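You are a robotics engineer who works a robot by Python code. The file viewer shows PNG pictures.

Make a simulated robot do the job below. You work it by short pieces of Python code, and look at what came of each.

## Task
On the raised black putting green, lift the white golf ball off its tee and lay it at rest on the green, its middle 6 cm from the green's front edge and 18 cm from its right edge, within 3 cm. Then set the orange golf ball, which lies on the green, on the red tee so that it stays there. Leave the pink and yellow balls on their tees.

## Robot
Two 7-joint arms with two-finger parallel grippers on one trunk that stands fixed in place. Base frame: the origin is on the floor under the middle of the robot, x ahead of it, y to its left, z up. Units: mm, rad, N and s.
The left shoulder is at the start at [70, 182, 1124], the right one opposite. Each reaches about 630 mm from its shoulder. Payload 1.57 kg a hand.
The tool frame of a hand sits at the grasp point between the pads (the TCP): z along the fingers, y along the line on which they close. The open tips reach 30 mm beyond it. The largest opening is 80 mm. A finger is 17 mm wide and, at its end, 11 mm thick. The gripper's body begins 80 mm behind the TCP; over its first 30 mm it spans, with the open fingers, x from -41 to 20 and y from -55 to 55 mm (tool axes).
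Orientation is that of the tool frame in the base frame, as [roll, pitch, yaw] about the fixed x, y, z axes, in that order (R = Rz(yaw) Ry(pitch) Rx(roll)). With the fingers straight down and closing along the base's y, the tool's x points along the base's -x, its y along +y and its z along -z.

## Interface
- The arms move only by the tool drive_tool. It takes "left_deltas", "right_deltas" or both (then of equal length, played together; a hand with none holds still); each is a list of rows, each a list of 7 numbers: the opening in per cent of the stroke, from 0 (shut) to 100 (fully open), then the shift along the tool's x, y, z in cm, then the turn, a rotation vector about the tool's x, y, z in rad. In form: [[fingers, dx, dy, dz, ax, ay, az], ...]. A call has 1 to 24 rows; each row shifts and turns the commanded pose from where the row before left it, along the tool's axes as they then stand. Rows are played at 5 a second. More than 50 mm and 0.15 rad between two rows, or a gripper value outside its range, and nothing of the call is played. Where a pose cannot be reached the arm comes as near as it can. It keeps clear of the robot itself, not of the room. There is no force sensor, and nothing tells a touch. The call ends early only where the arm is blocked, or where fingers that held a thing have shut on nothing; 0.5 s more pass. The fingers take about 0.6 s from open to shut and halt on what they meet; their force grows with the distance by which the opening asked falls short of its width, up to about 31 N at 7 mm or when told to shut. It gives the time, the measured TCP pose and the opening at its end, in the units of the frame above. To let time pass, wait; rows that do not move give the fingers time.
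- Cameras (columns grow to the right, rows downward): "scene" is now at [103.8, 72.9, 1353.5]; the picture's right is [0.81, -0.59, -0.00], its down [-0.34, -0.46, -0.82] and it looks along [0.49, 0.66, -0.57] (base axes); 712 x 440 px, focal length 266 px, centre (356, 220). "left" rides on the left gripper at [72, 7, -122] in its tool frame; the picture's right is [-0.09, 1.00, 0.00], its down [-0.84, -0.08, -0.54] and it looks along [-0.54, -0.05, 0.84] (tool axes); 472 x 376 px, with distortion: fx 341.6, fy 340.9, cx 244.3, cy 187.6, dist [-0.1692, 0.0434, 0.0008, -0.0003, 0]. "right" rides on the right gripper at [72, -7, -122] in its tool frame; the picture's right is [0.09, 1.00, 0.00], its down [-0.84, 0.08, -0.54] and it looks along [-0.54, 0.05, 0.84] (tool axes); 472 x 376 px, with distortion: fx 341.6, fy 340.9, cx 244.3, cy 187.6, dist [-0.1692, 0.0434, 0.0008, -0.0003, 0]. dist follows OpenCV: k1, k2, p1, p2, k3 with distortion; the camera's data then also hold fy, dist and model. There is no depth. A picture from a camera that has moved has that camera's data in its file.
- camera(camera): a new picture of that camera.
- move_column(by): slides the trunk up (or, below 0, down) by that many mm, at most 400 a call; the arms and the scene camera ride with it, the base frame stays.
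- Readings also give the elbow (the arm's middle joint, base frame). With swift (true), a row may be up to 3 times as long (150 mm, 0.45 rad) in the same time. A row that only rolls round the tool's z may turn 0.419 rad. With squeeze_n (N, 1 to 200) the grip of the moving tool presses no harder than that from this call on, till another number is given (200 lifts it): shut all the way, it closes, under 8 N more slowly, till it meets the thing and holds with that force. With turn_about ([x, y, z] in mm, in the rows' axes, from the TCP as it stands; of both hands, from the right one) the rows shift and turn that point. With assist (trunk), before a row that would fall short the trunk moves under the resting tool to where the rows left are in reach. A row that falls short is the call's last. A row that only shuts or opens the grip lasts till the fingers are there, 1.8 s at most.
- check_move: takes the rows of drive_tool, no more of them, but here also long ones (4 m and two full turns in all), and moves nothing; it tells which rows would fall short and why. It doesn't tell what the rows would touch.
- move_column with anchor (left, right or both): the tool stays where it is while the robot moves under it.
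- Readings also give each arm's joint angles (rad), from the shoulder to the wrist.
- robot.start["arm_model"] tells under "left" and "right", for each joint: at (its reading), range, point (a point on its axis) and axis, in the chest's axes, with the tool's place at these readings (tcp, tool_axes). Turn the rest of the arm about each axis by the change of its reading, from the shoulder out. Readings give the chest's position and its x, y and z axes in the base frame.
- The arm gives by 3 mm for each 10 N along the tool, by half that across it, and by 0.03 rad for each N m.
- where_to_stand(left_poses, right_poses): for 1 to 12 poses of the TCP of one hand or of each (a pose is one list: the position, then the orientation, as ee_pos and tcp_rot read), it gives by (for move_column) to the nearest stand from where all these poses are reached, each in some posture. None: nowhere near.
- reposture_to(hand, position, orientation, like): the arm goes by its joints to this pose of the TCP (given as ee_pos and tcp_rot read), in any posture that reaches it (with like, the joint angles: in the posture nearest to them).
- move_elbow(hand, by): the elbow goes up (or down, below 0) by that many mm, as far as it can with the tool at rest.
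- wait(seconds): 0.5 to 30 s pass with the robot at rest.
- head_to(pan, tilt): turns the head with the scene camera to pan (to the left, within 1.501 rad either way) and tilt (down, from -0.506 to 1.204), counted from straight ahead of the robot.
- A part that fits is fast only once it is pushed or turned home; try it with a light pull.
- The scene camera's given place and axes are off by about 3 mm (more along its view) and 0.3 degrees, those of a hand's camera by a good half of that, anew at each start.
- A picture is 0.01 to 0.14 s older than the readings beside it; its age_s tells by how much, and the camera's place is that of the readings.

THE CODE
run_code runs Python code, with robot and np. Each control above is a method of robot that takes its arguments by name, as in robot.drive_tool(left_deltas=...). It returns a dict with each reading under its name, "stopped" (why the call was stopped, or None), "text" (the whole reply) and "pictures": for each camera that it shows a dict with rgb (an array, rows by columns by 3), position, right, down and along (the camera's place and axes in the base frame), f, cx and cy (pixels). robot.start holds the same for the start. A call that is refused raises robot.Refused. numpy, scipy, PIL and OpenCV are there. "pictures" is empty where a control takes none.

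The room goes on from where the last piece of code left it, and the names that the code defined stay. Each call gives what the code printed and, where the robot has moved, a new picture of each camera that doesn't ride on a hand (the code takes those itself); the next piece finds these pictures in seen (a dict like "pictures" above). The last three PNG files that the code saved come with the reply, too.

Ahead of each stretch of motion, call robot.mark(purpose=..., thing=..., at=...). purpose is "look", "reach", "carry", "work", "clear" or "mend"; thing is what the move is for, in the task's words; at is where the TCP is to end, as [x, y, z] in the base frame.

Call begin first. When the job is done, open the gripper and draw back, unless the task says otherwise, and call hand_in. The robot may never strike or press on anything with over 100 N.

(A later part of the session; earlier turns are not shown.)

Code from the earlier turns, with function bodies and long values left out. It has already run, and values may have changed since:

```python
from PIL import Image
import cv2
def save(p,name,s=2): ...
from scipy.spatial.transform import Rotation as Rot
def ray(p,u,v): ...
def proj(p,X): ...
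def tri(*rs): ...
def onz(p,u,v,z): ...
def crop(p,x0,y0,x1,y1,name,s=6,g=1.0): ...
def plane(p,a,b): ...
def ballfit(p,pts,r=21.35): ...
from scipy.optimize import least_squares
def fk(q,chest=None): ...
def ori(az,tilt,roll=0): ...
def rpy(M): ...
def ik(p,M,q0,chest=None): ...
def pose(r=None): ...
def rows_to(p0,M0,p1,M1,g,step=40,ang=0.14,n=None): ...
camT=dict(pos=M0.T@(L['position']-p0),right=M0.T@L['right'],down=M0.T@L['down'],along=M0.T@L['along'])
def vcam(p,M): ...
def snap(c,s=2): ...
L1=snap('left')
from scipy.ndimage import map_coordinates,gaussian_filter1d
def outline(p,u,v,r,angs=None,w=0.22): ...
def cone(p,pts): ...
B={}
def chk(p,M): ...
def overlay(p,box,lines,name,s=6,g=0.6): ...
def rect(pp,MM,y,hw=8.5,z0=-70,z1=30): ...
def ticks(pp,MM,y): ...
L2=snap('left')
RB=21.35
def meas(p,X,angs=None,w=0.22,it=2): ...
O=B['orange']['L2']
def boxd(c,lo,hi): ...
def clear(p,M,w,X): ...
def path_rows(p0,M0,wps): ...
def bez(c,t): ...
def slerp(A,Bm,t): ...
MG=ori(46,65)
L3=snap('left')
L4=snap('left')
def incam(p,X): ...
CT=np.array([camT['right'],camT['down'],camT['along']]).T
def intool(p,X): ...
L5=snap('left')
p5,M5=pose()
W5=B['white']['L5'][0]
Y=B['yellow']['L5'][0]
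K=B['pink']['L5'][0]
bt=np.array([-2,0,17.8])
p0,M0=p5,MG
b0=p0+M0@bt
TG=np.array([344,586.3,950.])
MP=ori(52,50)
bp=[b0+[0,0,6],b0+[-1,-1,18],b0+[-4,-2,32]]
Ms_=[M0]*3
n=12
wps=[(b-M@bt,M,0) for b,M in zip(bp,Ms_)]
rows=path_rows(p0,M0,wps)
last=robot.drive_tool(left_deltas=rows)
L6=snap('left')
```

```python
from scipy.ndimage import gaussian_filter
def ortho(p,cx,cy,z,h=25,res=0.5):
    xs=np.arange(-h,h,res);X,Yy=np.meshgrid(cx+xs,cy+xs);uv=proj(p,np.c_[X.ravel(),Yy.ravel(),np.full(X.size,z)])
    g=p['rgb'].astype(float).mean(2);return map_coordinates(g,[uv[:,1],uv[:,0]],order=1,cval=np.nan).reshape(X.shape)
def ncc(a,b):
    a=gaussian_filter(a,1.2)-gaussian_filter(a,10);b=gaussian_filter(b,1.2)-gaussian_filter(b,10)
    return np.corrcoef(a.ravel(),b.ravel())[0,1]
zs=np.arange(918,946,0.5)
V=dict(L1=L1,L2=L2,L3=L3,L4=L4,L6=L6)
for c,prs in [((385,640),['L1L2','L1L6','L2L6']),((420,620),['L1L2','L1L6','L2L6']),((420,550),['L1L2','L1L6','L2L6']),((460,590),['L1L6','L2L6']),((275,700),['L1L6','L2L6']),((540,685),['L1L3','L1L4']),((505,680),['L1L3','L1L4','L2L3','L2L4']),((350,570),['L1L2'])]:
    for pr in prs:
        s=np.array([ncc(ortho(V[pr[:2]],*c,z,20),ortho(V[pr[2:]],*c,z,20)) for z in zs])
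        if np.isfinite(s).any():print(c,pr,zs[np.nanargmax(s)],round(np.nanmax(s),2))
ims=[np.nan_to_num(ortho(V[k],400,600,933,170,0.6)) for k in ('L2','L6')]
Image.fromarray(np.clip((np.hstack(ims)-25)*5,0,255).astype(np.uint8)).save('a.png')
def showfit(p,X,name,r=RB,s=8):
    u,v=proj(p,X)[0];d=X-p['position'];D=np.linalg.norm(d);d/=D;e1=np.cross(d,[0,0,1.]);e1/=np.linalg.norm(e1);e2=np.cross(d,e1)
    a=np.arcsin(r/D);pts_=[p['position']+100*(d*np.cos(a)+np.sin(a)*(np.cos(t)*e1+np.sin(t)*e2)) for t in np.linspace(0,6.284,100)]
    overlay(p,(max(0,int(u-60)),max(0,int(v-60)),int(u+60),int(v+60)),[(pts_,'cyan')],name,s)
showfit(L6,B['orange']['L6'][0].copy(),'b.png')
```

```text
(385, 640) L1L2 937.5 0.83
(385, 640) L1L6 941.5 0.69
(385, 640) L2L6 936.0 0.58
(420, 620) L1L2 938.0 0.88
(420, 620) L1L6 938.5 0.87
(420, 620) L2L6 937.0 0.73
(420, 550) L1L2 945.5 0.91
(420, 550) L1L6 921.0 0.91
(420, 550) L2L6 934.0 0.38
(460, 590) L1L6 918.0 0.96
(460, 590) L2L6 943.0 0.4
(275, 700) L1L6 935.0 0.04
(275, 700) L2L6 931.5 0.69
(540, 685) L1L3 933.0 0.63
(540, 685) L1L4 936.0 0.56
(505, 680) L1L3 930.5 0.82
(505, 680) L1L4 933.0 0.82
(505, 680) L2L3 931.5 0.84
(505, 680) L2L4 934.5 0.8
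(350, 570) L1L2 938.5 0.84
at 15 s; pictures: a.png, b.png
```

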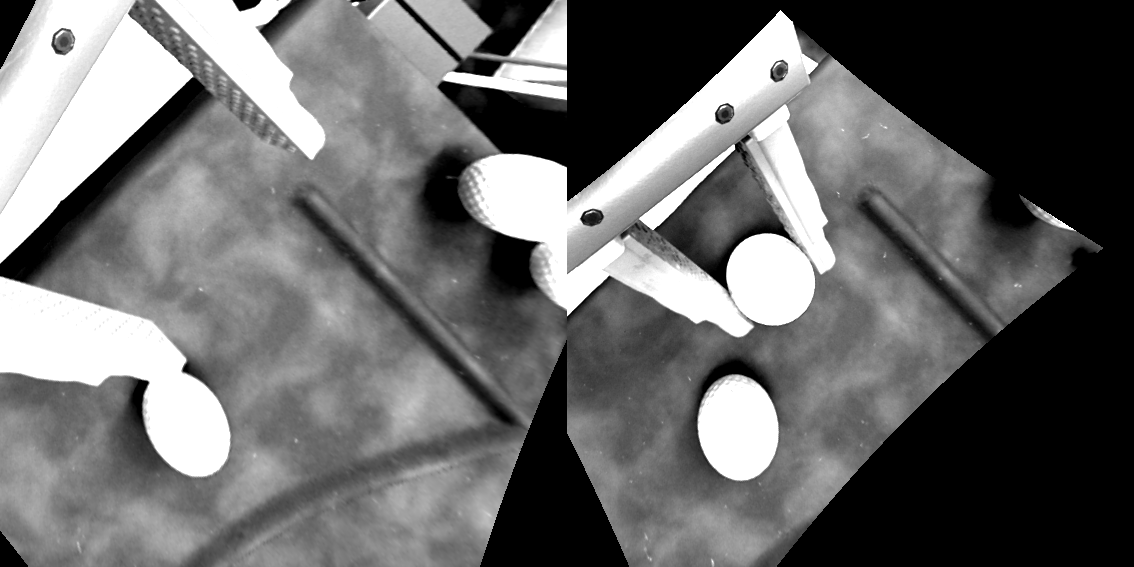

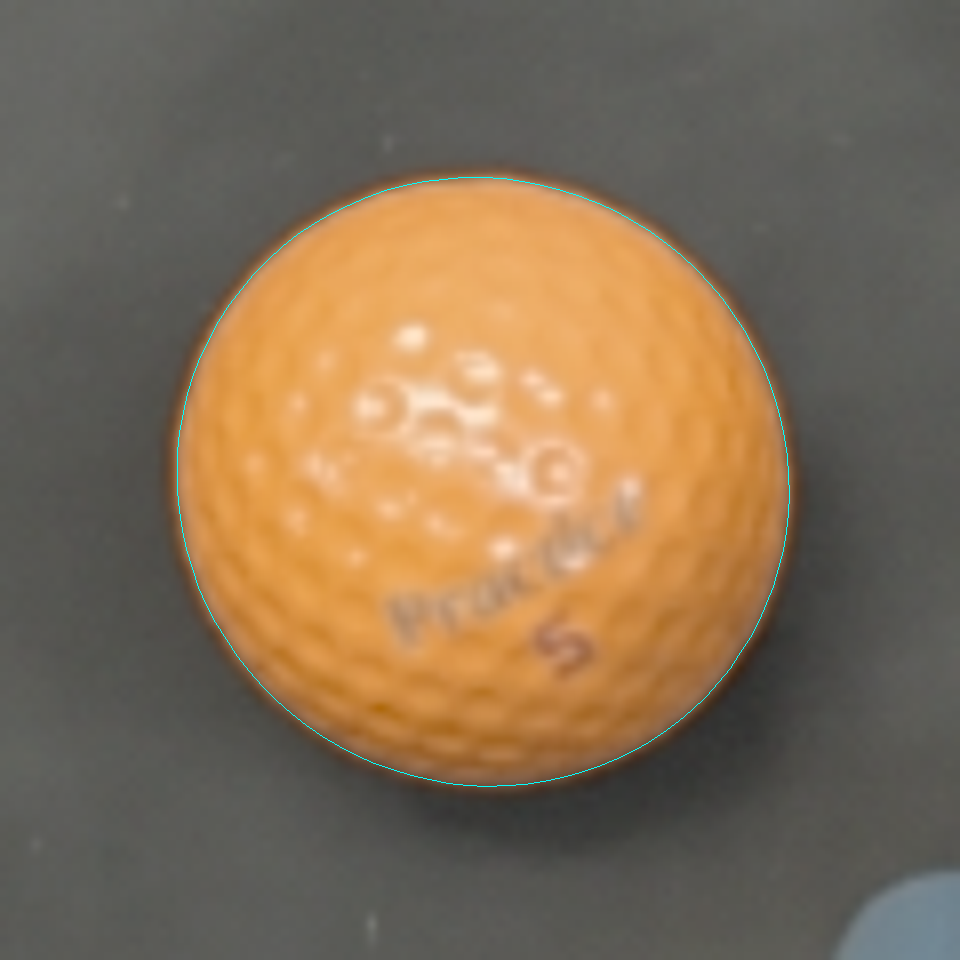

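```python
V=dict(L1=L1,L2=L2,L3=L3,L4=L4,L5=L5,L6=L6)
def hp(a):return (gaussian_filter(a,1.2)-gaussian_filter(a,12)).astype(np.float32)
tracks=[]
for cx in range(250,640,22):
  for cy in range(480,780,22):
    if cx-cy>-20 or cx+cy<890:continue
    ok={}
    for k,p in V.items():
        c=incam(p,np.array([cx,cy,931.]))
        if c[2]<50 or abs(c[0]/c[2])>0.8 or abs(c[1]/c[2])>0.65:continue
        a=ortho(p,cx,cy,931,20)
        if np.isfinite(a).all() and np.percentile(a,99.5)-np.median(a)<14 and np.median(a)-a.min()<16:
            u,v=proj(p,[cx,cy,931])[0];col=p['rgb'][int(v),int(u)].astype(int)
            if np.ptp(col)<9:ok[k]=hp(a)
    if len(ok)<2:continue
    k0=[k for k in ('L2','L1','L6','L3','L4') if k in ok][0];t=ok[k0][12:-12,12:-12];tr={k0:proj(V[k0],[cx,cy,931])[0]}
    for k in ok:
        if k==k0:continue
        m=cv2.matchTemplate(ok[k],t,cv2.TM_CCOEFF_NORMED);j,i=np.unravel_index(m.argmax(),m.shape)
        if m.max()>0.72 and 0<i<24 and 0<j<24:
            sub=lambda a,b,c:0.5*(a-c)/(a-2*b+c)
            tr[k]=proj(V[k],[cx+(i-12+sub(*m[j,i-1:i+2]))*.5,cy+(j-12+sub(*m[j-1:j+2,i]))*.5,931])[0]
    if len(tr)>1:tracks.append(tr)
print(len(tracks),{k:sum(k in t for t in tracks) for k in V})
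bobs=[]
for k,nms in dict(L1='wyp',L2='yo',L3='wyp',L4='wyp',L5='yp',L6='o').items():
    for c in nms:
        X,r,e=meas(V[k],dict(w=W5,y=Y,p=K,o=O)[c],w=0.15,it=3);bobs.append((k,c,X))
keys=list(V);trr=[{k:ray(V[k],*uv)[1] for k,uv in t.items()} for t in tracks]
def res(x):
    dp=x[:18].reshape(6,3);dr=x[18:36].reshape(6,3);z=x[36];so=x[37];bl=dict(zip('wypo',x[38:].reshape(4,3)))
    Rm={k:Rot.from_rotvec(dr[i]).as_matrix() for i,k in enumerate(keys)};C={k:V[k]['position']+dp[i] for i,k in enumerate(keys)}
    o=[dp.ravel()/1.0,dr.ravel()/0.003]
    for t in trr:
        Q=[]
        for k,d in t.items():d=Rm[k]@d;Q.append((C[k]+d*(z-C[k][2])/d[2])[:2])
        Q=np.array(Q);o.append((Q-Q.mean(0)).ravel()/0.3)
    for k,c,X in bobs:
        v=Rm[k]@(X-V[k]['position'])*(so if c=='o' else 1);D=np.linalg.norm(v);d=v/D;e=C[k]+v-bl[c];a=e@d
        o.append((e-a*d)/(D*0.0006));o.append([a/(D*D*2.5e-5)])
    o.append([(bl['o'][2]-z-RB*so)/0.3])
    return np.concatenate(o)
s=least_squares(res,np.r_[np.zeros(36),931,1,W5,Y,K,O],loss='soft_l1',x_scale='jac');x=s.x
print(x[:18].reshape(6,3),x[18:36].reshape(6,3),'z',x[36],'scale',x[37],x[38:].reshape(4,3),np.std(s.fun))
print('held white',L6['position']+x[15:18]+Rot.from_rotvec(x[33:36]).apply(B['white']['L6'][0]-L6['position']))
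BA=x.copy()
```

```text
79 {'L1': 71, 'L2': 59, 'L3': 30, 'L4': 24, 'L5': 23, 'L6': 13}
[[ 1.283  0.545  0.244]
 [-0.119  1.411  0.016]
 [-1.06   0.325  0.113]
 [ 0.024 -0.321 -0.641]
 [-0.335 -0.762  0.381]
 [ 0.374 -0.958 -0.185]] [[ 0.001  0.002 -0.   ]
 [-0.     0.003 -0.   ]
 [-0.001  0.001  0.003]
 [ 0.    -0.001  0.   ]
 [ 0.001 -0.    -0.   ]
 [-0.001 -0.002  0.   ]] z 929.0040446504022 scale 0.9984885135624597 [[543.492 584.037 960.164]
 [502.814 540.442 959.884]
 [592.181 628.621 960.001]
 [330.575 666.873 950.353]] 0.9283795793185116
held white [345.333 584.943 960.429]
at 15 s; pictures: none, as the robot has not moved
```

```python
def wrow(g,d,M):return [float(g),*[float(a) for a in M.T@np.array(d)/10],0,0,0]
robot.mark(purpose='carry',thing='white golf ball',at=(wps[-1][0]+[0,0,-10.4]).tolist())
last=robot.drive_tool(left_deltas=[wrow(0,[0,0,-5.4],MP),wrow(0,[0,0,-3.4],MP),wrow(0,[0,0,-1.6],MP)]);print(last['left_ee_pos'],last['left_gripper_width'])
L7=snap('left')
for nm,X in [('white',TG),('orange',O)]:
    X,r,e=meas(L7,X,w=0.12,it=3);print(nm,X,e,'tool',intool(L7,X));B[nm]['L7']=(X,r)
```

```text
[337.5, 576.7, 961.5] 41.5
white [345.384 586.441 949.846] 0.1 tool [-2.078 -0.115 17.711]
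orange [330.208 667.74  949.246] 0.06 tool [ 32.483 -62.101  60.175]
at 16 s; pictures: scene, left.png
```

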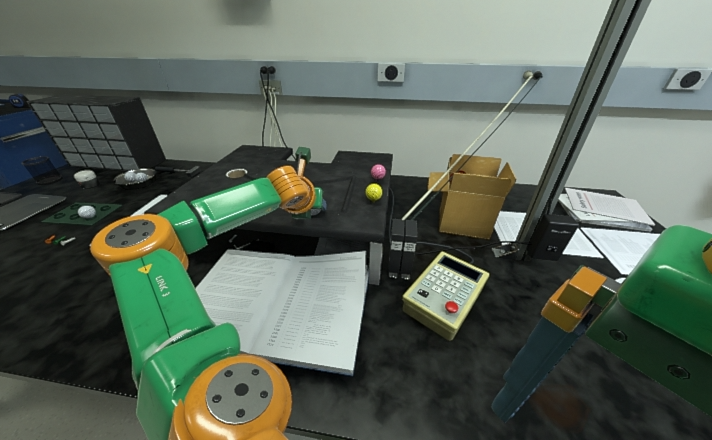

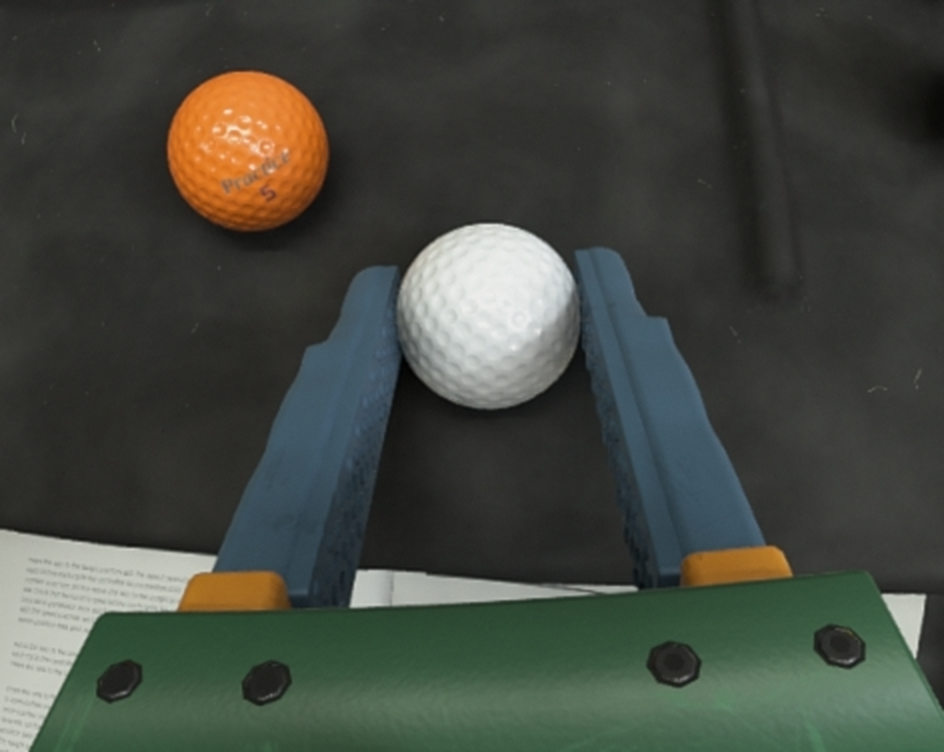

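```python
robot.mark(purpose='clear',thing='white golf ball',at=last['left_ee_pos'])
last=robot.drive_tool(left_deltas=[wrow(49,[0,0,-0.5],MP),wrow(55,[0,0,0],MP),wrow(62,[0,0,0],MP),wrow(74,[0,0,0],MP)]);print(last['stopped'],last['time_s'],last['left_ee_pos'],last['left_gripper_width'])
for i in range(2):
  L8=snap('left')
  for nm,X in [('white',TG),('orange',O)]:
    X,r,e=meas(L8,X,w=0.12,it=3);print(nm,X,e,'tool',intool(L8,X));B[nm]['L8']=(X,r)
```

```text
None 17.0 [337.5, 576.2, 961.2] 59.6
white [346.684 586.971 949.508] 0.07 tool [-1.629 -0.375 17.655]
orange [331.614 668.141 949.095] 0.06 tool [ 33.28  -62.207  59.763]
white [346.681 586.971 949.505] 0.08 tool [-1.633 -0.378 17.656]
orange [331.61  668.108 949.111] 0.07 tool [ 33.274 -62.19   59.73 ]
at 17 s; pictures: scene, left.png
```

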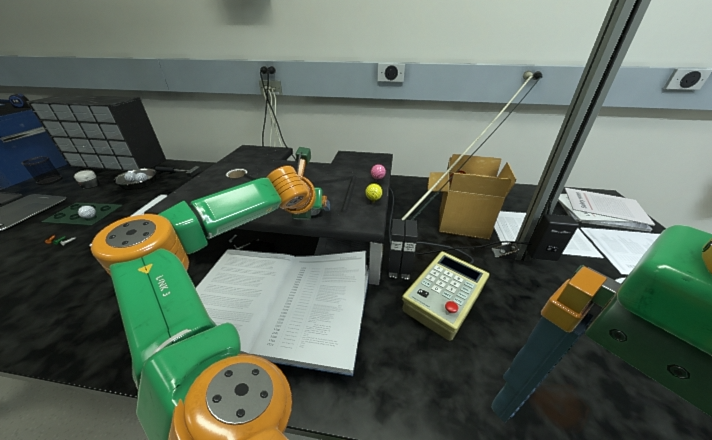

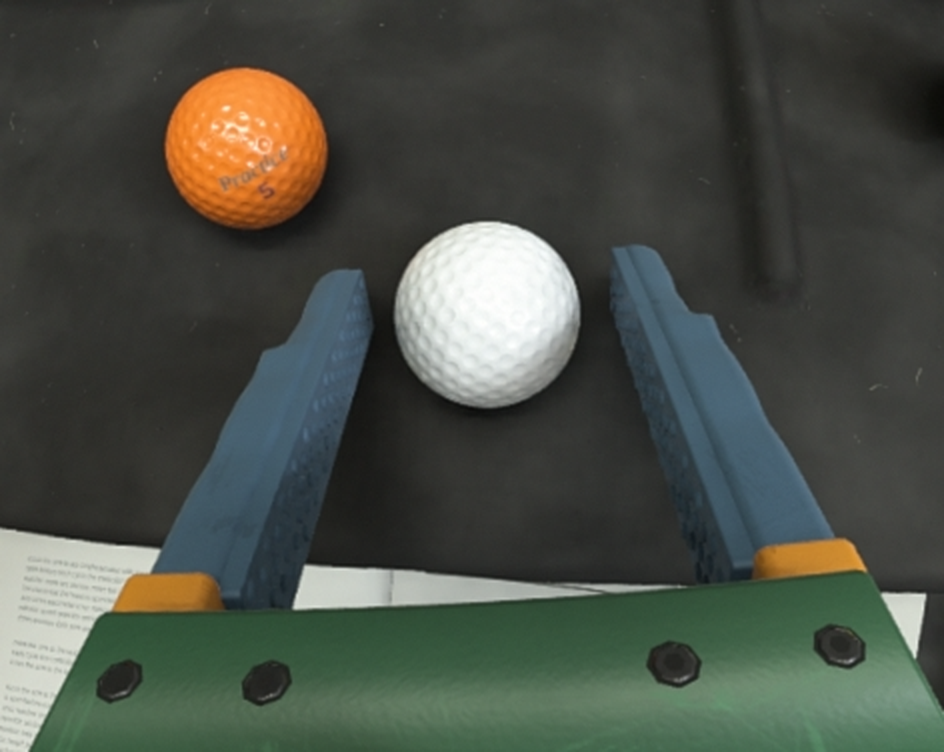

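```python
pc=wps[-1][0]+[0,0,-10.9]
Wn=pc+MP@intool(L8,B['white']['L8'][0]);On=pc+MP@intool(L8,B['orange']['L8'][0])
pg=On-MP@np.array([-2,-0.1,18.0])
n=13;wps2=[]
for i in range(1,n+1):
    s=i/n;t=0.7*s*s*(3-2*s)+0.3*s
    wps2.append((bez([pc,pc+[-3,-4,60],(pc+pg)/2+[-15,-20,70],pg+[-12,-14,55],pg],t),MP,74))
for p,M,g in wps2:print(p,[float(clear(p,M,59,X)) for X in (Wn,On)])
rows=path_rows(pc,MP,wps2);print(max(np.linalg.norm(r[1:4]) for r in rows),robot.check_move(left_deltas=rows)['text'])
```

```text
[335.862 576.218 970.082] [8.0, 24.2]
[334.577 576.508 981.462] [8.1, 27.5]
[332.284 578.409 993.77 ] [10.4, 32.5]
[ 329.002  582.727 1004.797] [14.9, 36.9]
[ 325.087  589.85  1012.846] [19.3, 38.5]
[ 321.145  599.585 1016.849] [22.6, 37.2]
[ 317.853  611.157 1016.367] [24.7, 32.2]
[ 315.76   623.349 1011.543] [25.4, 24.9]
[ 315.131  634.799 1003.059] [25.7, 17.0]
[315.875 644.344 992.098] [22.8, 10.4]
[317.569 651.316 980.299] [18.7, 7.4]
[319.557 655.671 969.652] [14.3, 7.9]
[321.11  657.852 962.272] [10.9, 8.1]
1.4553681353753714 every row is in reach
at 17 s; pictures: scene
```

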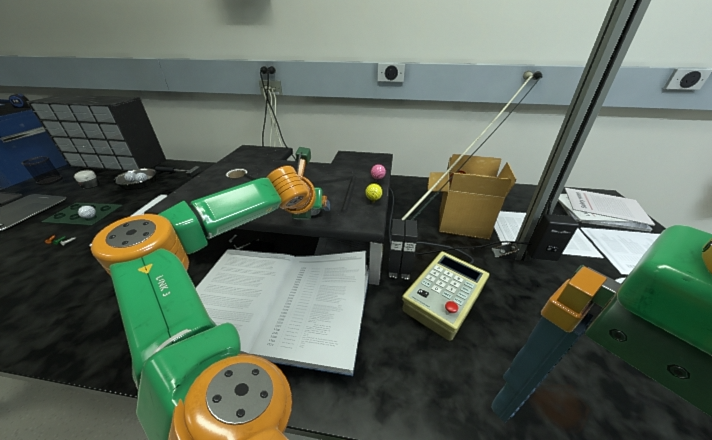

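```python
robot.mark(purpose='reach',thing='orange golf ball',at=pg.tolist())
last=robot.drive_tool(left_deltas=rows);print(last['stopped'],last['time_s'],last['left_ee_pos'],last['left_tcp_rot'],last['left_gripper_width'],pg)
L9=snap('left')
X,r,e=meas(L9,O,w=0.12,it=3);print(X,e,'tool',intool(L9,X))
```

```text
None 20.0 [323.8, 658.9, 961.1] [3.138, -0.874, 0.911] 59.6 [321.11  657.852 962.272]
[330.686 669.068 948.184] 0.08 tool [-2.49   0.038 17.154]
at 20 s; pictures: scene, left.png
```

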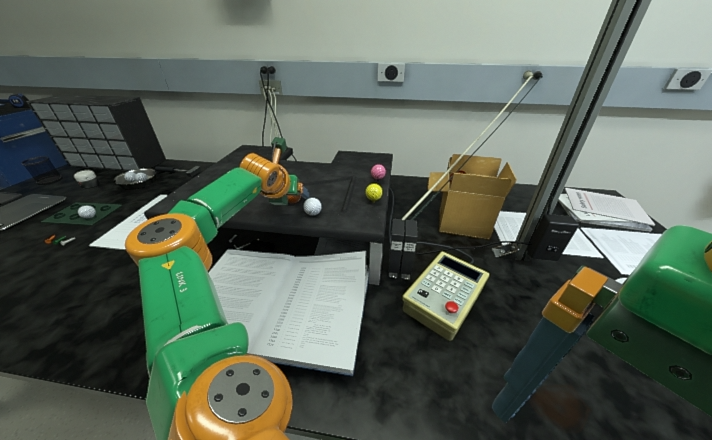

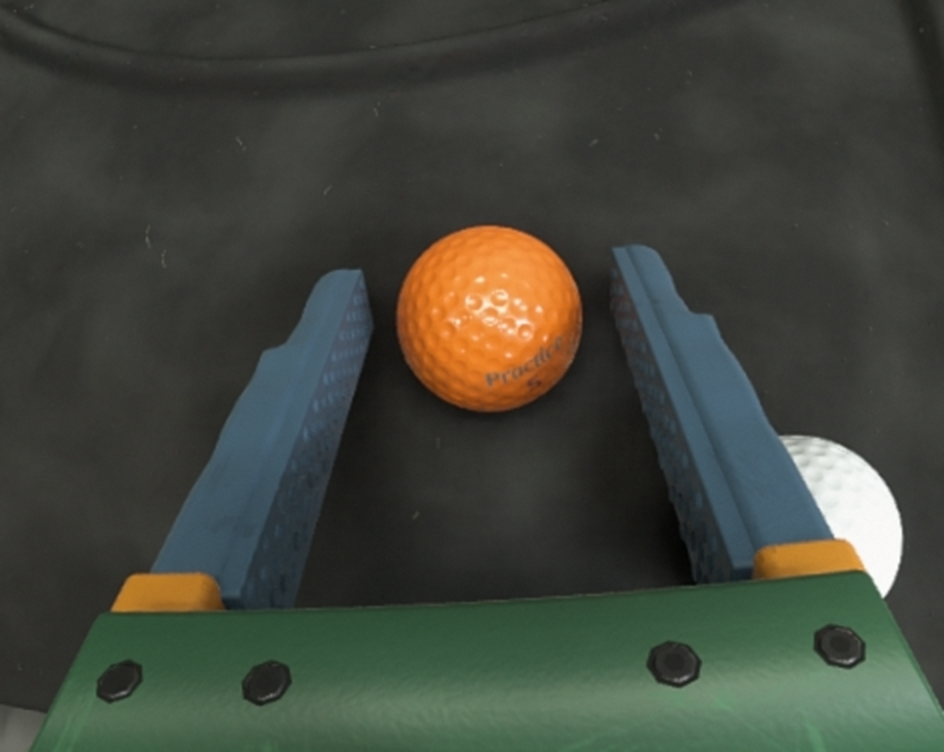

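```python
last=robot.drive_tool(left_deltas=[[0,0,0,0,0,0,0]],squeeze_n=12);print(last['stopped'],last['left_ee_pos'],last['left_gripper_width'])
L10=snap('left')
X,r,e=meas(L10,O,w=0.1,it=3);bo=intool(L10,X);print(X,e,'tool',bo)
TEE=BA[38:41];Y=BA[41:44];K=BA[44:47]
b0=pg+MP@bo;end=TEE+[0,0,12]
n=17;wps3=[];bp=[]
for i in range(1,n+1):
    s=i/n;t=0.75*s*s*(3-2*s)+0.25*s
    b=bez([b0,b0+[0,0,75],(b0+end)/2+[-10,10,80],end+[-18,0,70],end],t);M=slerp(MP,MG,np.clip((t-0.1)/0.75,0,1))
    bp.append(b);wps3.append((b-M@bo,M,0))
for (p,M,g),b in zip(wps3,bp):print(b,[float(clear(p,M,42,X)) for X in (Y,K,Wn)],[round(float(np.linalg.norm(b-X)-42.7),1) for X in (Y,K,Wn)])
rows=path_rows(pg,MP,wps3);print(max(np.linalg.norm(r[1:4]) for r in rows),robot.check_move(left_deltas=rows)['text'])
```

```text
None [323.1, 657.4, 960.9] 41.6
[330.047 667.738 949.65 ] 0.1 tool [-2.401 -0.091 17.456]
[328.605 667.137 955.697] [157.0, 209.0, 19.5] [172.7, 223.7, 39.5]
[330.223 666.599 965.492] [156.2, 207.3, 25.4] [171.2, 222.1, 40.0]
[334.44  665.165 977.248] [153.2, 203.6, 32.8] [167.6, 218.2, 41.1]
[342.367 662.387 989.634] [147.4, 196.8, 41.3] [161.0, 211.1, 43.1]
[ 354.677  657.933 1001.475] [138.1, 186.4, 51.7] [150.9, 200.2, 46.2]
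[ 371.432  651.662 1011.82 ] [124.4, 172.3, 62.8] [137.1, 185.2, 51.5]
[ 392.057  643.683 1019.949] [107.9, 155.0, 75.2] [120.2, 166.8, 60.0]
[ 415.416  634.365 1025.358] [90.1, 135.7, 76.8] [101.3, 145.8, 72.1]
[ 439.995  624.304 1027.733] [73.3, 115.4, 74.9] [82.1, 123.9, 86.9]
[ 464.13   614.24  1026.939] [59.5, 96.0, 71.9] [64.3, 102.5, 103.1]
[ 486.256  604.948 1023.041] [49.4, 79.3, 71.8] [49.1, 82.8, 118.7]
[ 505.138  597.097 1016.346] [42.4, 66.1, 73.6] [37.3, 65.7, 132.3]
[ 520.032  591.132 1007.45 ] [36.3, 56.1, 75.5] [28.9, 51.4, 142.9]
[530.769 587.179 997.27 ] [29.6, 47.8, 77.9] [23.4, 40.2, 150.3]
[537.721 585.027 987.03 ] [23.6, 41.4, 78.8] [20.1, 32.1, 154.9]
[541.657 584.186 978.167] [18.5, 36.7, 78.4] [18.6, 27.0, 157.3]
[543.492 584.037 972.164] [14.9, 34.0, 77.6] [18.2, 24.4, 158.3]
2.6389113399905013 every row is in reach
at 21 s; pictures: scene, left.png
```

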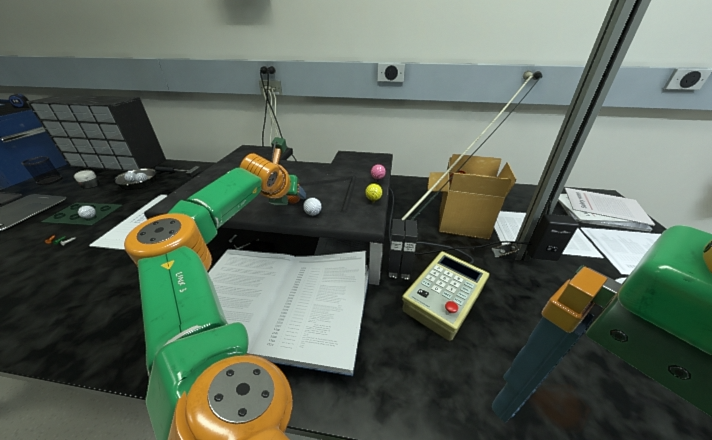

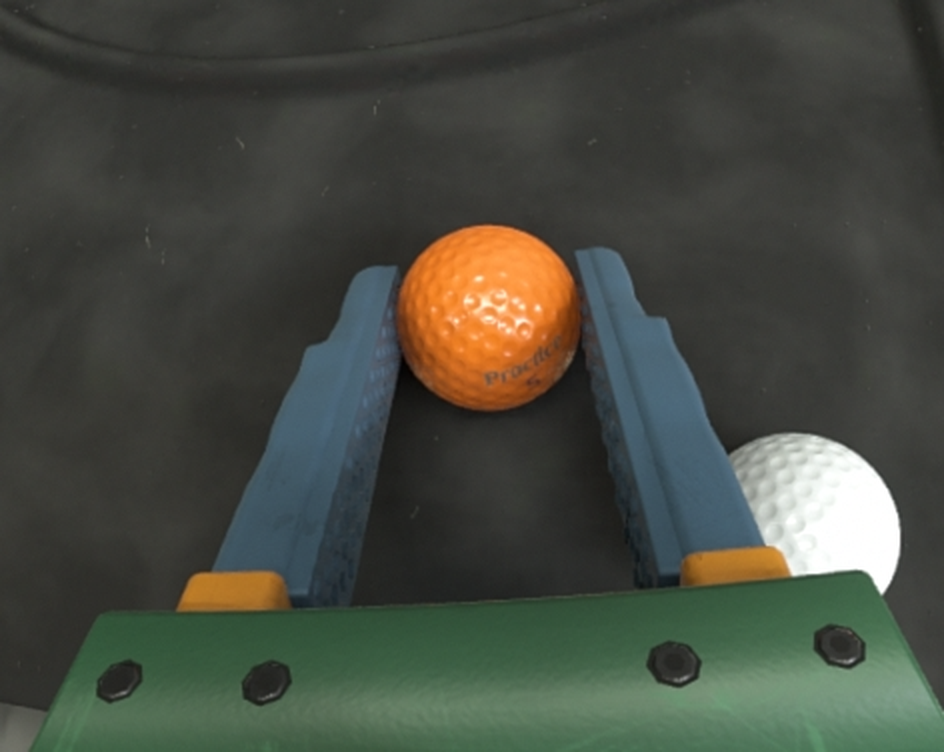

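```python
robot.mark(purpose='carry',thing='orange golf ball',at=wps3[-1][0].tolist())
last=robot.drive_tool(left_deltas=rows);print(last['text'],wps3[-1][0])
def fromtool(p,t):return p['position']+np.array([p['right'],p['down'],p['along']]).T@(CT.T@(t-camT['pos']))
AY=np.r_[175:365:2];AP=np.r_[150:390:2]
def three(p,mid):
    o={}
    for nm,X,an in [('mid',mid,None),('y',Y,AY),('p',K,AP)]:
        X,r,e=meas(p,X,w=0.13,it=4,angs=an);o[nm]=X
    return o
for k in ('L3','L4','L5'):
    t=three(V[k],TEE);print(k,t['mid']-t['y'],t['mid']-t['p'])
REF=three(L4,TEE)
def err(p):
    t=three(p,fromtool(p,bo));print('held',intool(p,t['mid']),t['mid'])
    ey=(t['mid']-t['y'])-(REF['mid']-REF['y']);ep=(t['mid']-t['p'])-(REF['mid']-REF['p']);print('off by yellow',ey,'by pink',ep);return (ey+ep)/2
L11=snap('left');E=err(L11)
```

```text
time_s: 25.9
left_ee_pos: [533.7, 573.3, 982.0]
left_tcp_rot: [-3.139, -1.133, 0.799]
left_gripper_width: 41.6
left_joint angles: [1.356, 0.906, -0.916, 0.621, -2.655, 0.731, 0.67]
left_elbow: [219.0, 343.3, 1051.2]
right_ee_pos: [227.1, 28.5, 1125.7]
right_tcp_rot: [-3.14, 0.0, -3.141]
right_gripper_width: 80.1
right_joint angles: [2.423, -0.049, -1.265, 1.199, -0.785, 2.009, -1.573]
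right_elbow: [208.6, -149.9, 1235.4]
left joints allow a turn about the tool's z of: [4.014, -2.443]
trunk travel left (down, up): [-707.0, 233.0]
chest position: [2.3, 2.0, 1069.7]
chest axes: [[1.0, 0.0, -0.0026], [0.0, 1.0, -0.0025], [0.0026, 0.0025, 1.0]]
head pan, tilt: [0.935, 0.604] [533.272 573.323 981.717]
L3 [40.715 43.408  0.547] [-48.932 -44.568   0.113]
L4 [40.703 43.595  0.236] [-48.763 -44.668   0.265]
L5 [40.334 43.741  0.316] [-49.215 -44.604   0.413]
held [-2.331 -0.101 17.36 ] [543.338 583.811 974.131]
off by yellow [ 0.7   -0.119 13.068] by pink [ 0.709  0.288 13.122]
at 26 s; pictures: scene, left.png
```

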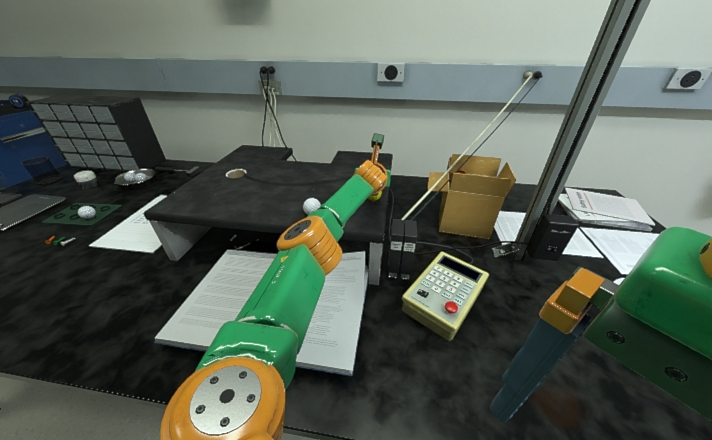

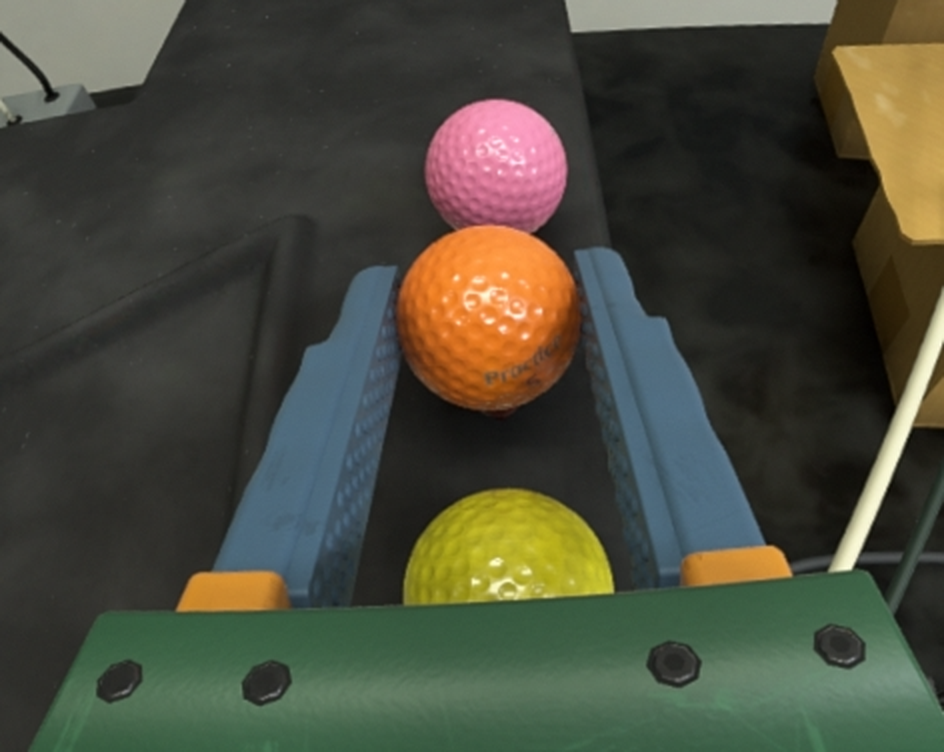

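```python
d=-E+[0,0,0.5];pc=wps3[-1][0]+d
robot.mark(purpose='carry',thing='orange golf ball',at=pc.tolist())
last=robot.drive_tool(left_deltas=[wrow(0,d*[.6,.6,.42],MG),wrow(0,d*[.4,.4,.33],MG),wrow(0,d*[0,0,.17],MG),wrow(0,d*[0,0,.08],MG)]);print(last['stopped'],last['left_ee_pos'],last['left_gripper_width'])
L12=snap('left');E=err(L12)
```

```text
None [532.2, 573.4, 970.5] 41.6
held [-2.299 -0.091 17.318] [543.592 585.206 960.449]
off by yellow [-0.587 -0.428  1.57 ] by pink [-0.952 -0.336  1.82 ]
at 27 s; pictures: scene, left.png
```

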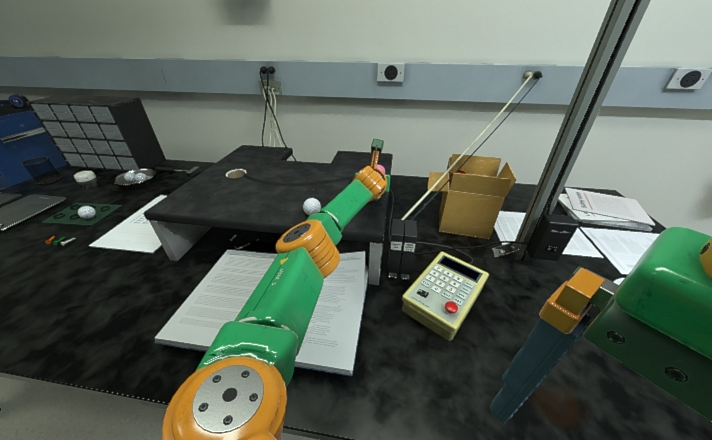

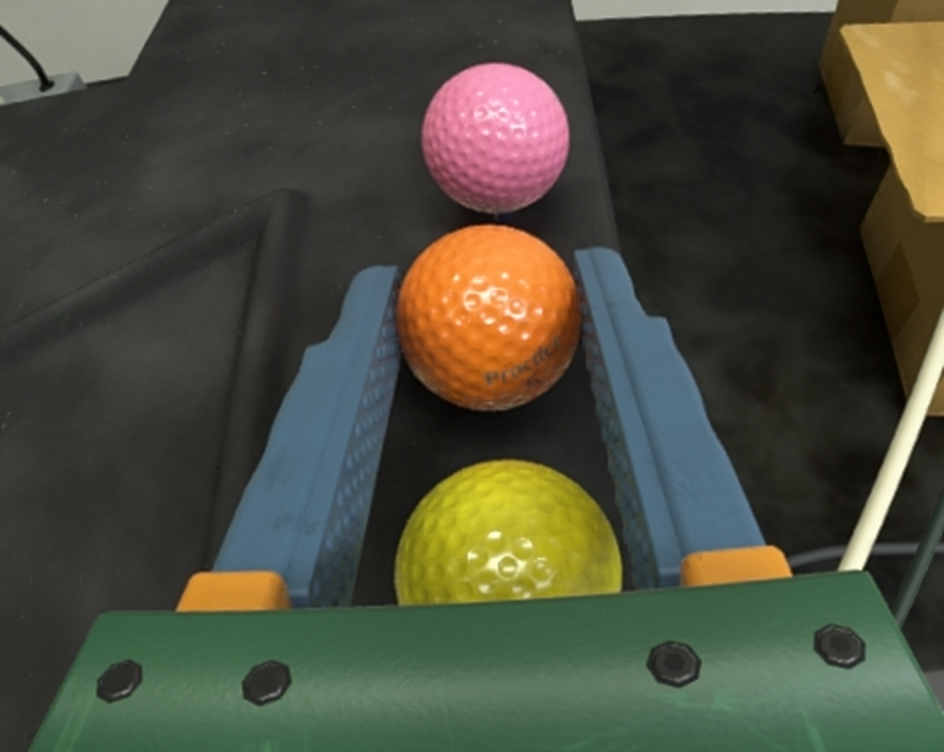

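```python
d=-E;pc=pc+d
robot.mark(purpose='carry',thing='orange golf ball',at=pc.tolist())
last=robot.drive_tool(left_deltas=[wrow(0,d*[.8,.8,.5],MG),wrow(0,d*[.2,.2,.5],MG)]);print(last['stopped'],last['left_ee_pos'],last['left_gripper_width'])
L13=snap('left');E=err(L13)
```

```text
None [533.4, 572.0, 968.5] 41.6
held [-2.311 -0.091 17.322] [543.149 582.983 961.236]
off by yellow [ 0.772 -1.441  0.483] by pink [ 0.569 -1.174 -0.123]
at 28 s; pictures: scene, left.png
```

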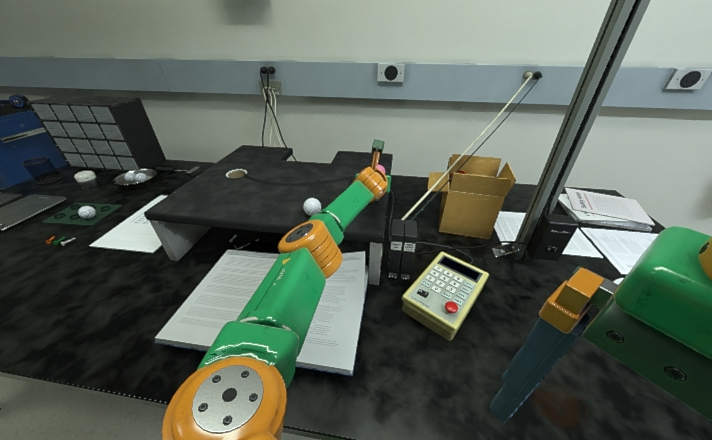

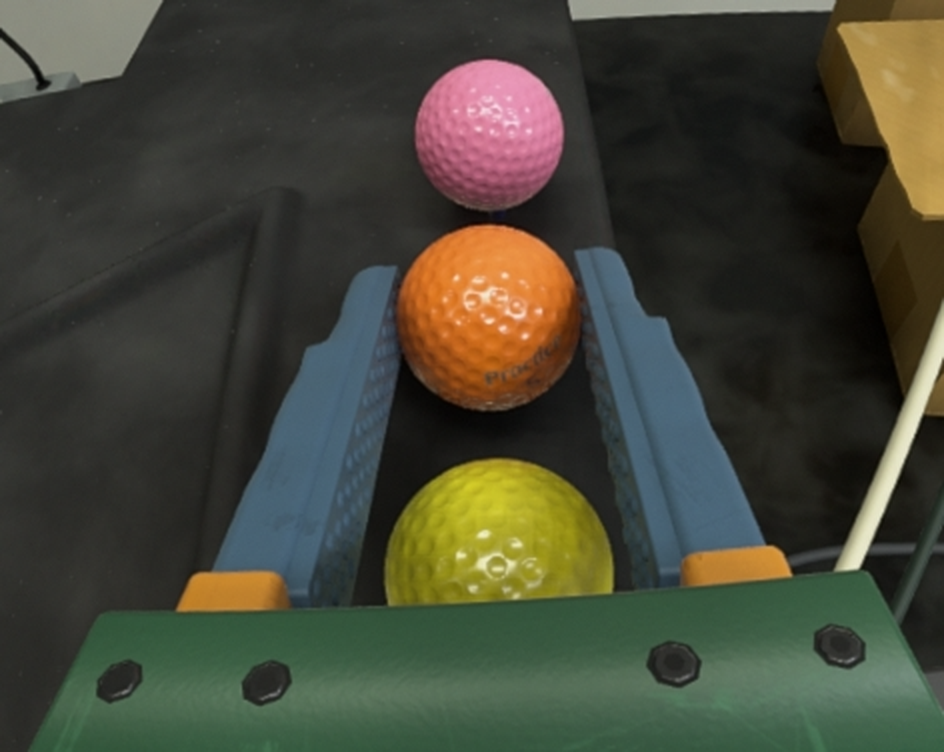

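```python
d=-E*[.7,.7,0.5];pc=pc+d
robot.mark(purpose='carry',thing='orange golf ball',at=pc.tolist())
last=robot.drive_tool(left_deltas=[wrow(0,d,MG)]);print(last['stopped'],last['left_ee_pos'],last['left_gripper_width'])
L14=snap('left');E=err(L14)
```

```text
None [534.6, 573.2, 968.9] 41.6
held [-2.292 -0.09  17.305] [545.014 583.746 959.736]
off by yellow [ 0.562 -0.298 -0.106] by pink [ 0.354 -0.099 -0.085]
at 28 s; pictures: scene, left.png
```

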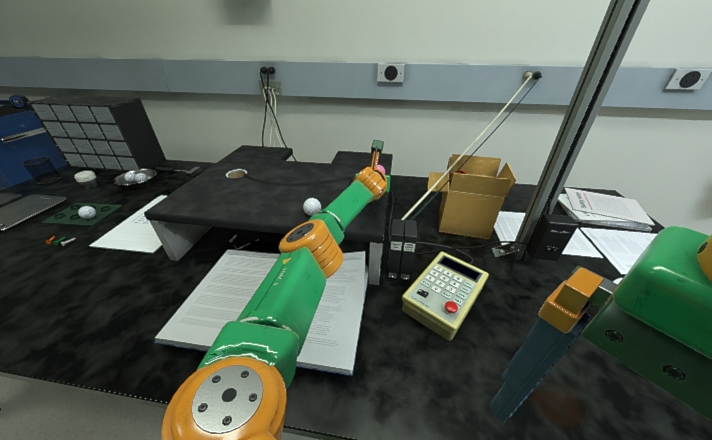

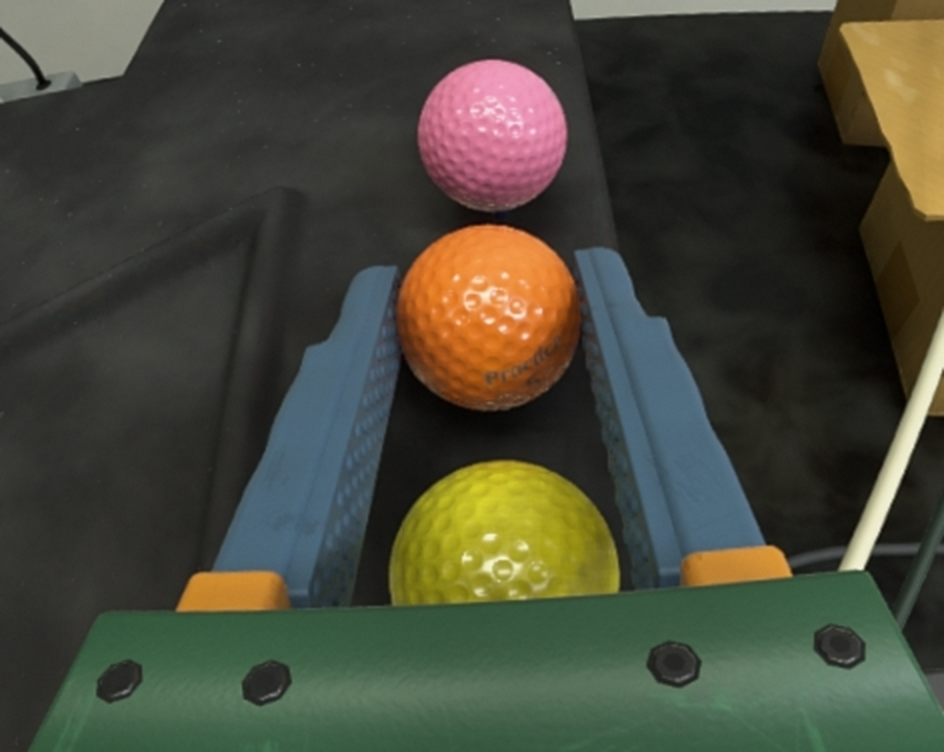

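```python
robot.mark(purpose='clear',thing='orange golf ball',at=pc.tolist())
last=robot.drive_tool(left_deltas=[wrow(g,[0,0,0],MG) for g in (50,55,61,76)]);print(last['stopped'],last['time_s'],last['left_ee_pos'],last['left_gripper_width'])
for i in range(2):L15=snap('left');E=err(L15)
```

```text
None 30.1 [534.4, 574.9, 968.2] 60.3
held [-1.832 -0.395 16.087] [543.995 584.779 958.977]
off by yellow [ 0.187 -0.061 -0.117] by pink [-0.028  0.343 -0.184]
held [-1.814 -0.385 16.047] [543.982 584.751 959.01 ]
off by yellow [ 0.155 -0.11  -0.033] by pink [-0.065  0.288 -0.131]
at 30 s; pictures: scene, left.png
```

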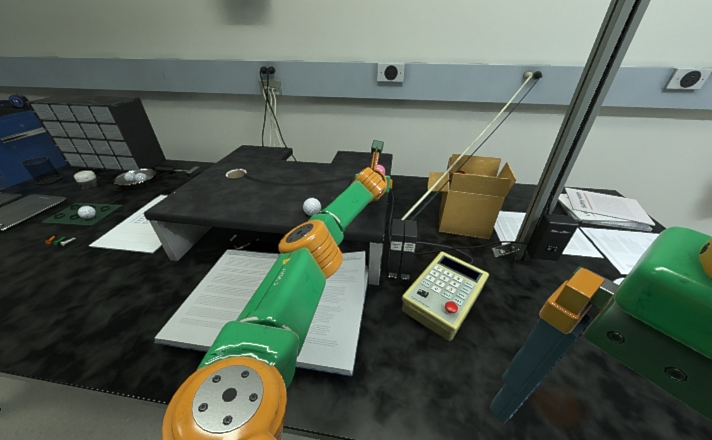

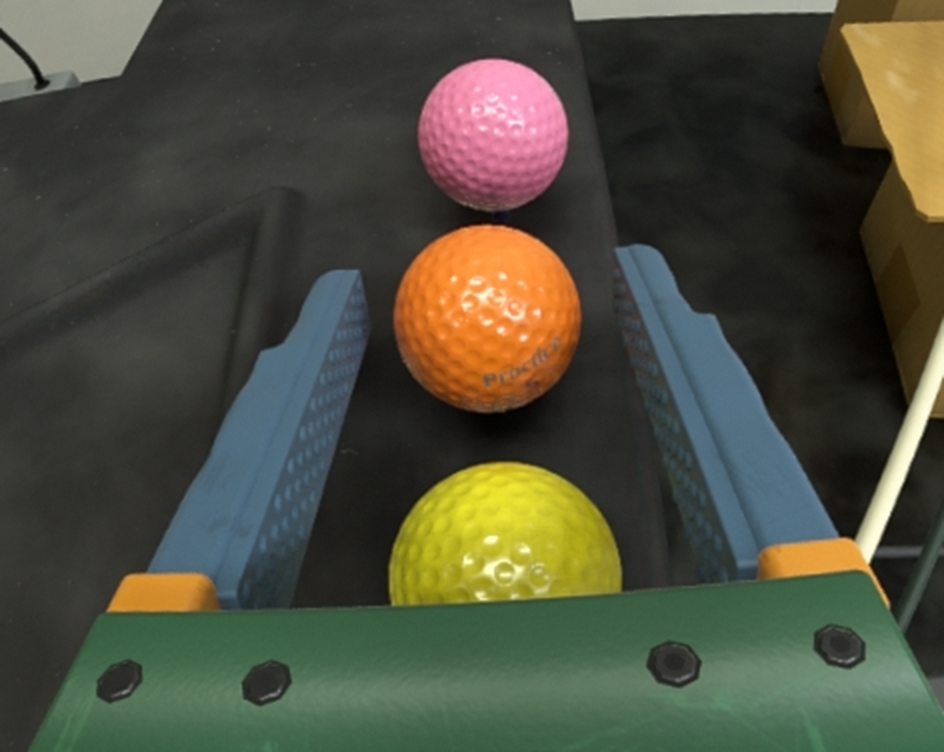

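```python
pe=np.array([315,510,1085.]);ME=ori(38,65)
n=13;wps4=[]
for i in range(1,n+1):
    s=i/n;t=0.75*s*s*(3-2*s)+0.25*s
    wps4.append((bez([pc,pc+[-18,-19,55],[430,500,1075],pe],t),slerp(MG,ME,np.clip((t-0.3)/0.7,0,1)),min(100,76+6*i)))
cl=[min(clear(p,M,60,X) for X in (Y,K,TEE,Wn)) for p,M,g in wps4];print(np.array(cl))
rows=path_rows(pc,MG,wps4);t=robot.check_move(left_deltas=rows)['text'];print(t)
if min(cl)>7 and t.startswith('every'):
    robot.mark(purpose='clear',thing='orange golf ball',at=pe.tolist())
    last=robot.drive_tool(left_deltas=rows);print(last['stopped'],last['time_s'],last['left_ee_pos'],last['left_gripper_width'])
    L16=snap('left');S16=snap('scene')
    for nm,X in [('white',TG),('orange',TEE),('yellow',Y),('pink',K)]:
        X1,r,e=meas(L16,X,w=0.2,it=3);print(nm,X1,X1-X,e)
        if nm=='white':print('from front',(X1[0]+X1[1]-848)/2**.5,'from right',(11-(X1[0]-X1[1]))/2**.5)
```

```text
[  7.6   7.2   9.8  20.6  28.1  35.7  52.7  74.6  90.7  91.2  94.8  99.3 102.8]
every row is in reach
None 33.8 [315.2, 509.7, 1085.1] 79.8
white [346.678 585.924 951.177] [ 2.678 -0.376  1.177] 0.07
from front 59.822837177985996 from right 176.95097162604355
orange [543.668 583.683 961.24 ] [ 0.176 -0.354  1.076] 0.11
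yellow [502.167 539.954 961.864] [-0.648 -0.488  1.98 ] 0.08
pink [591.198 627.471 961.865] [-0.982 -1.15   1.865] 0.08
at 34 s; pictures: scene, left.png, scene.png
```

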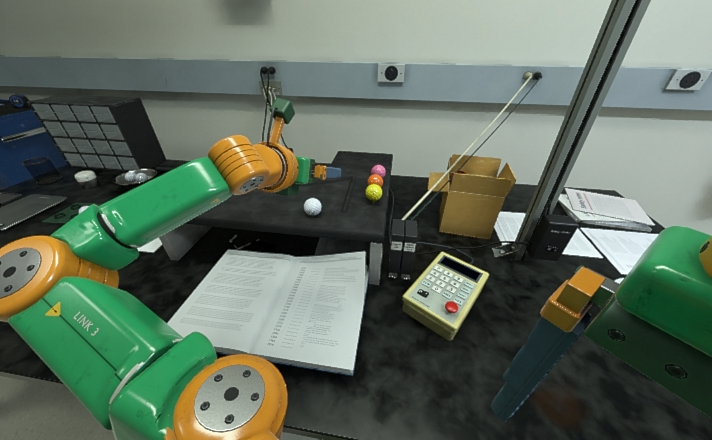

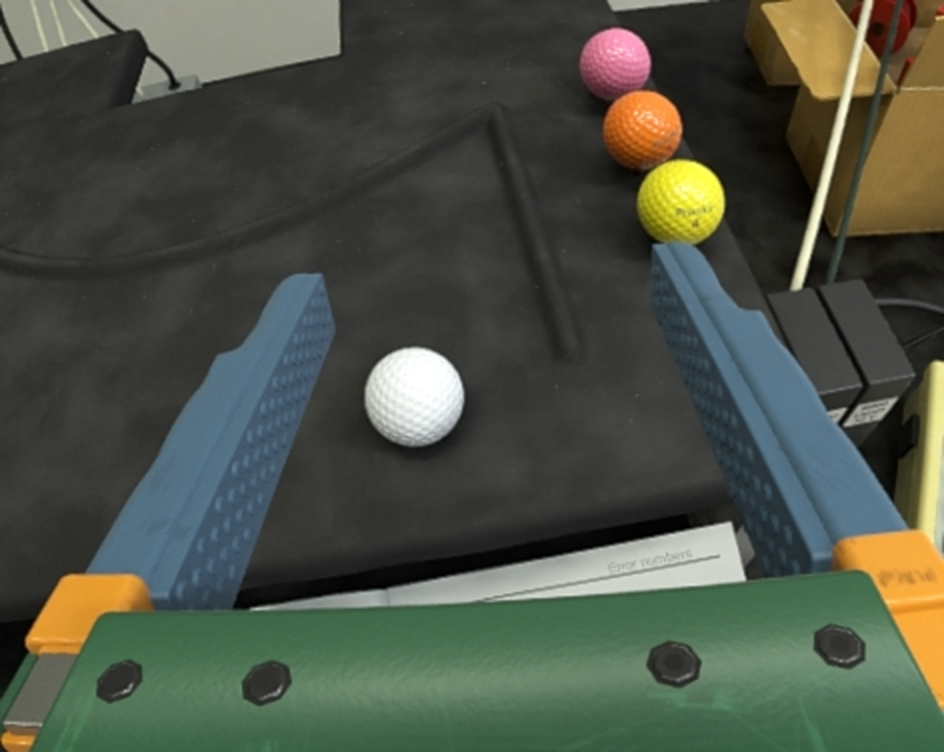

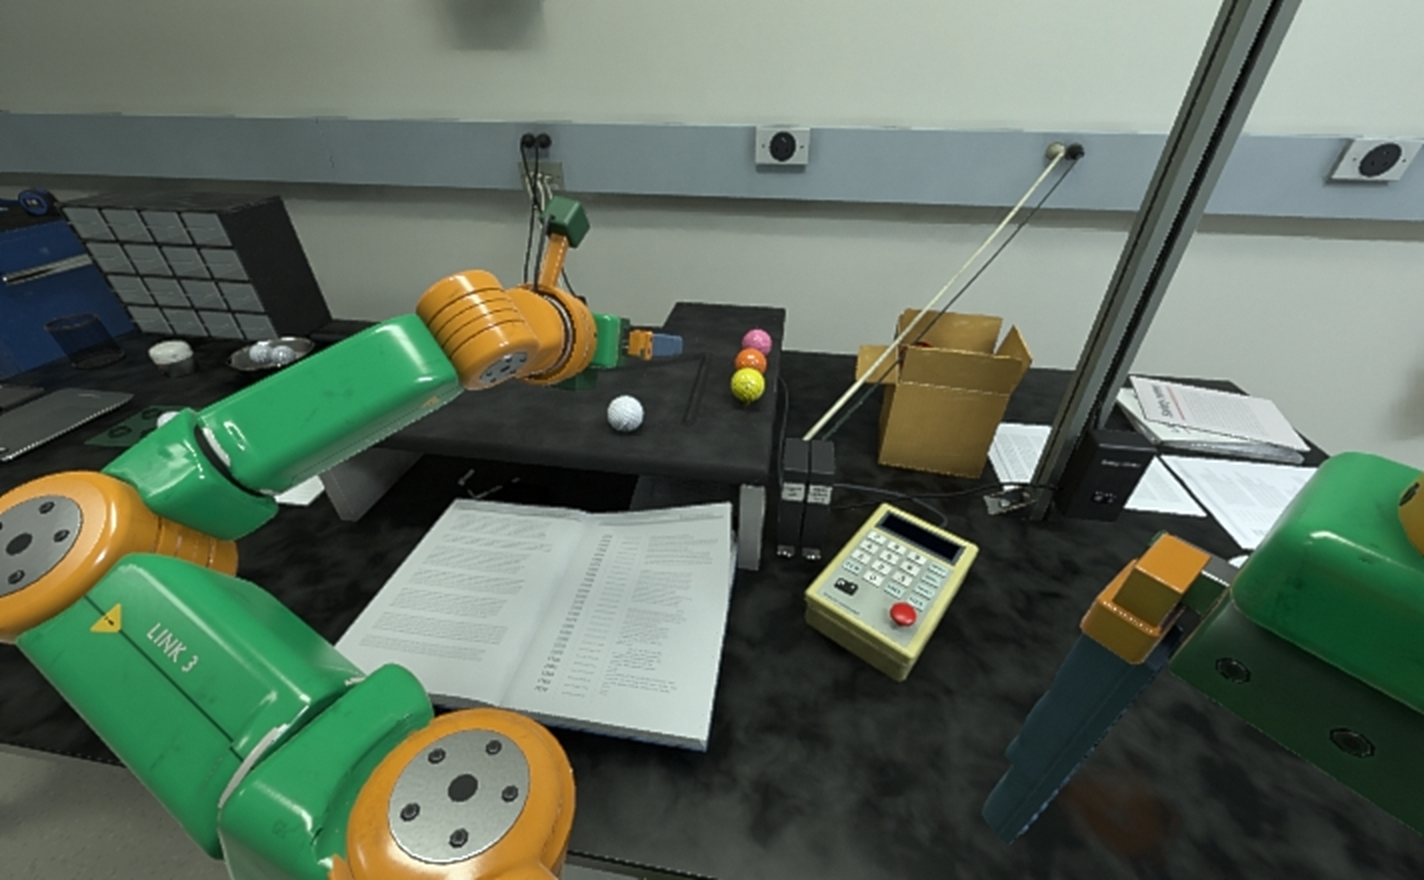

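Request:
hand_in()

```text
Handed in.
```

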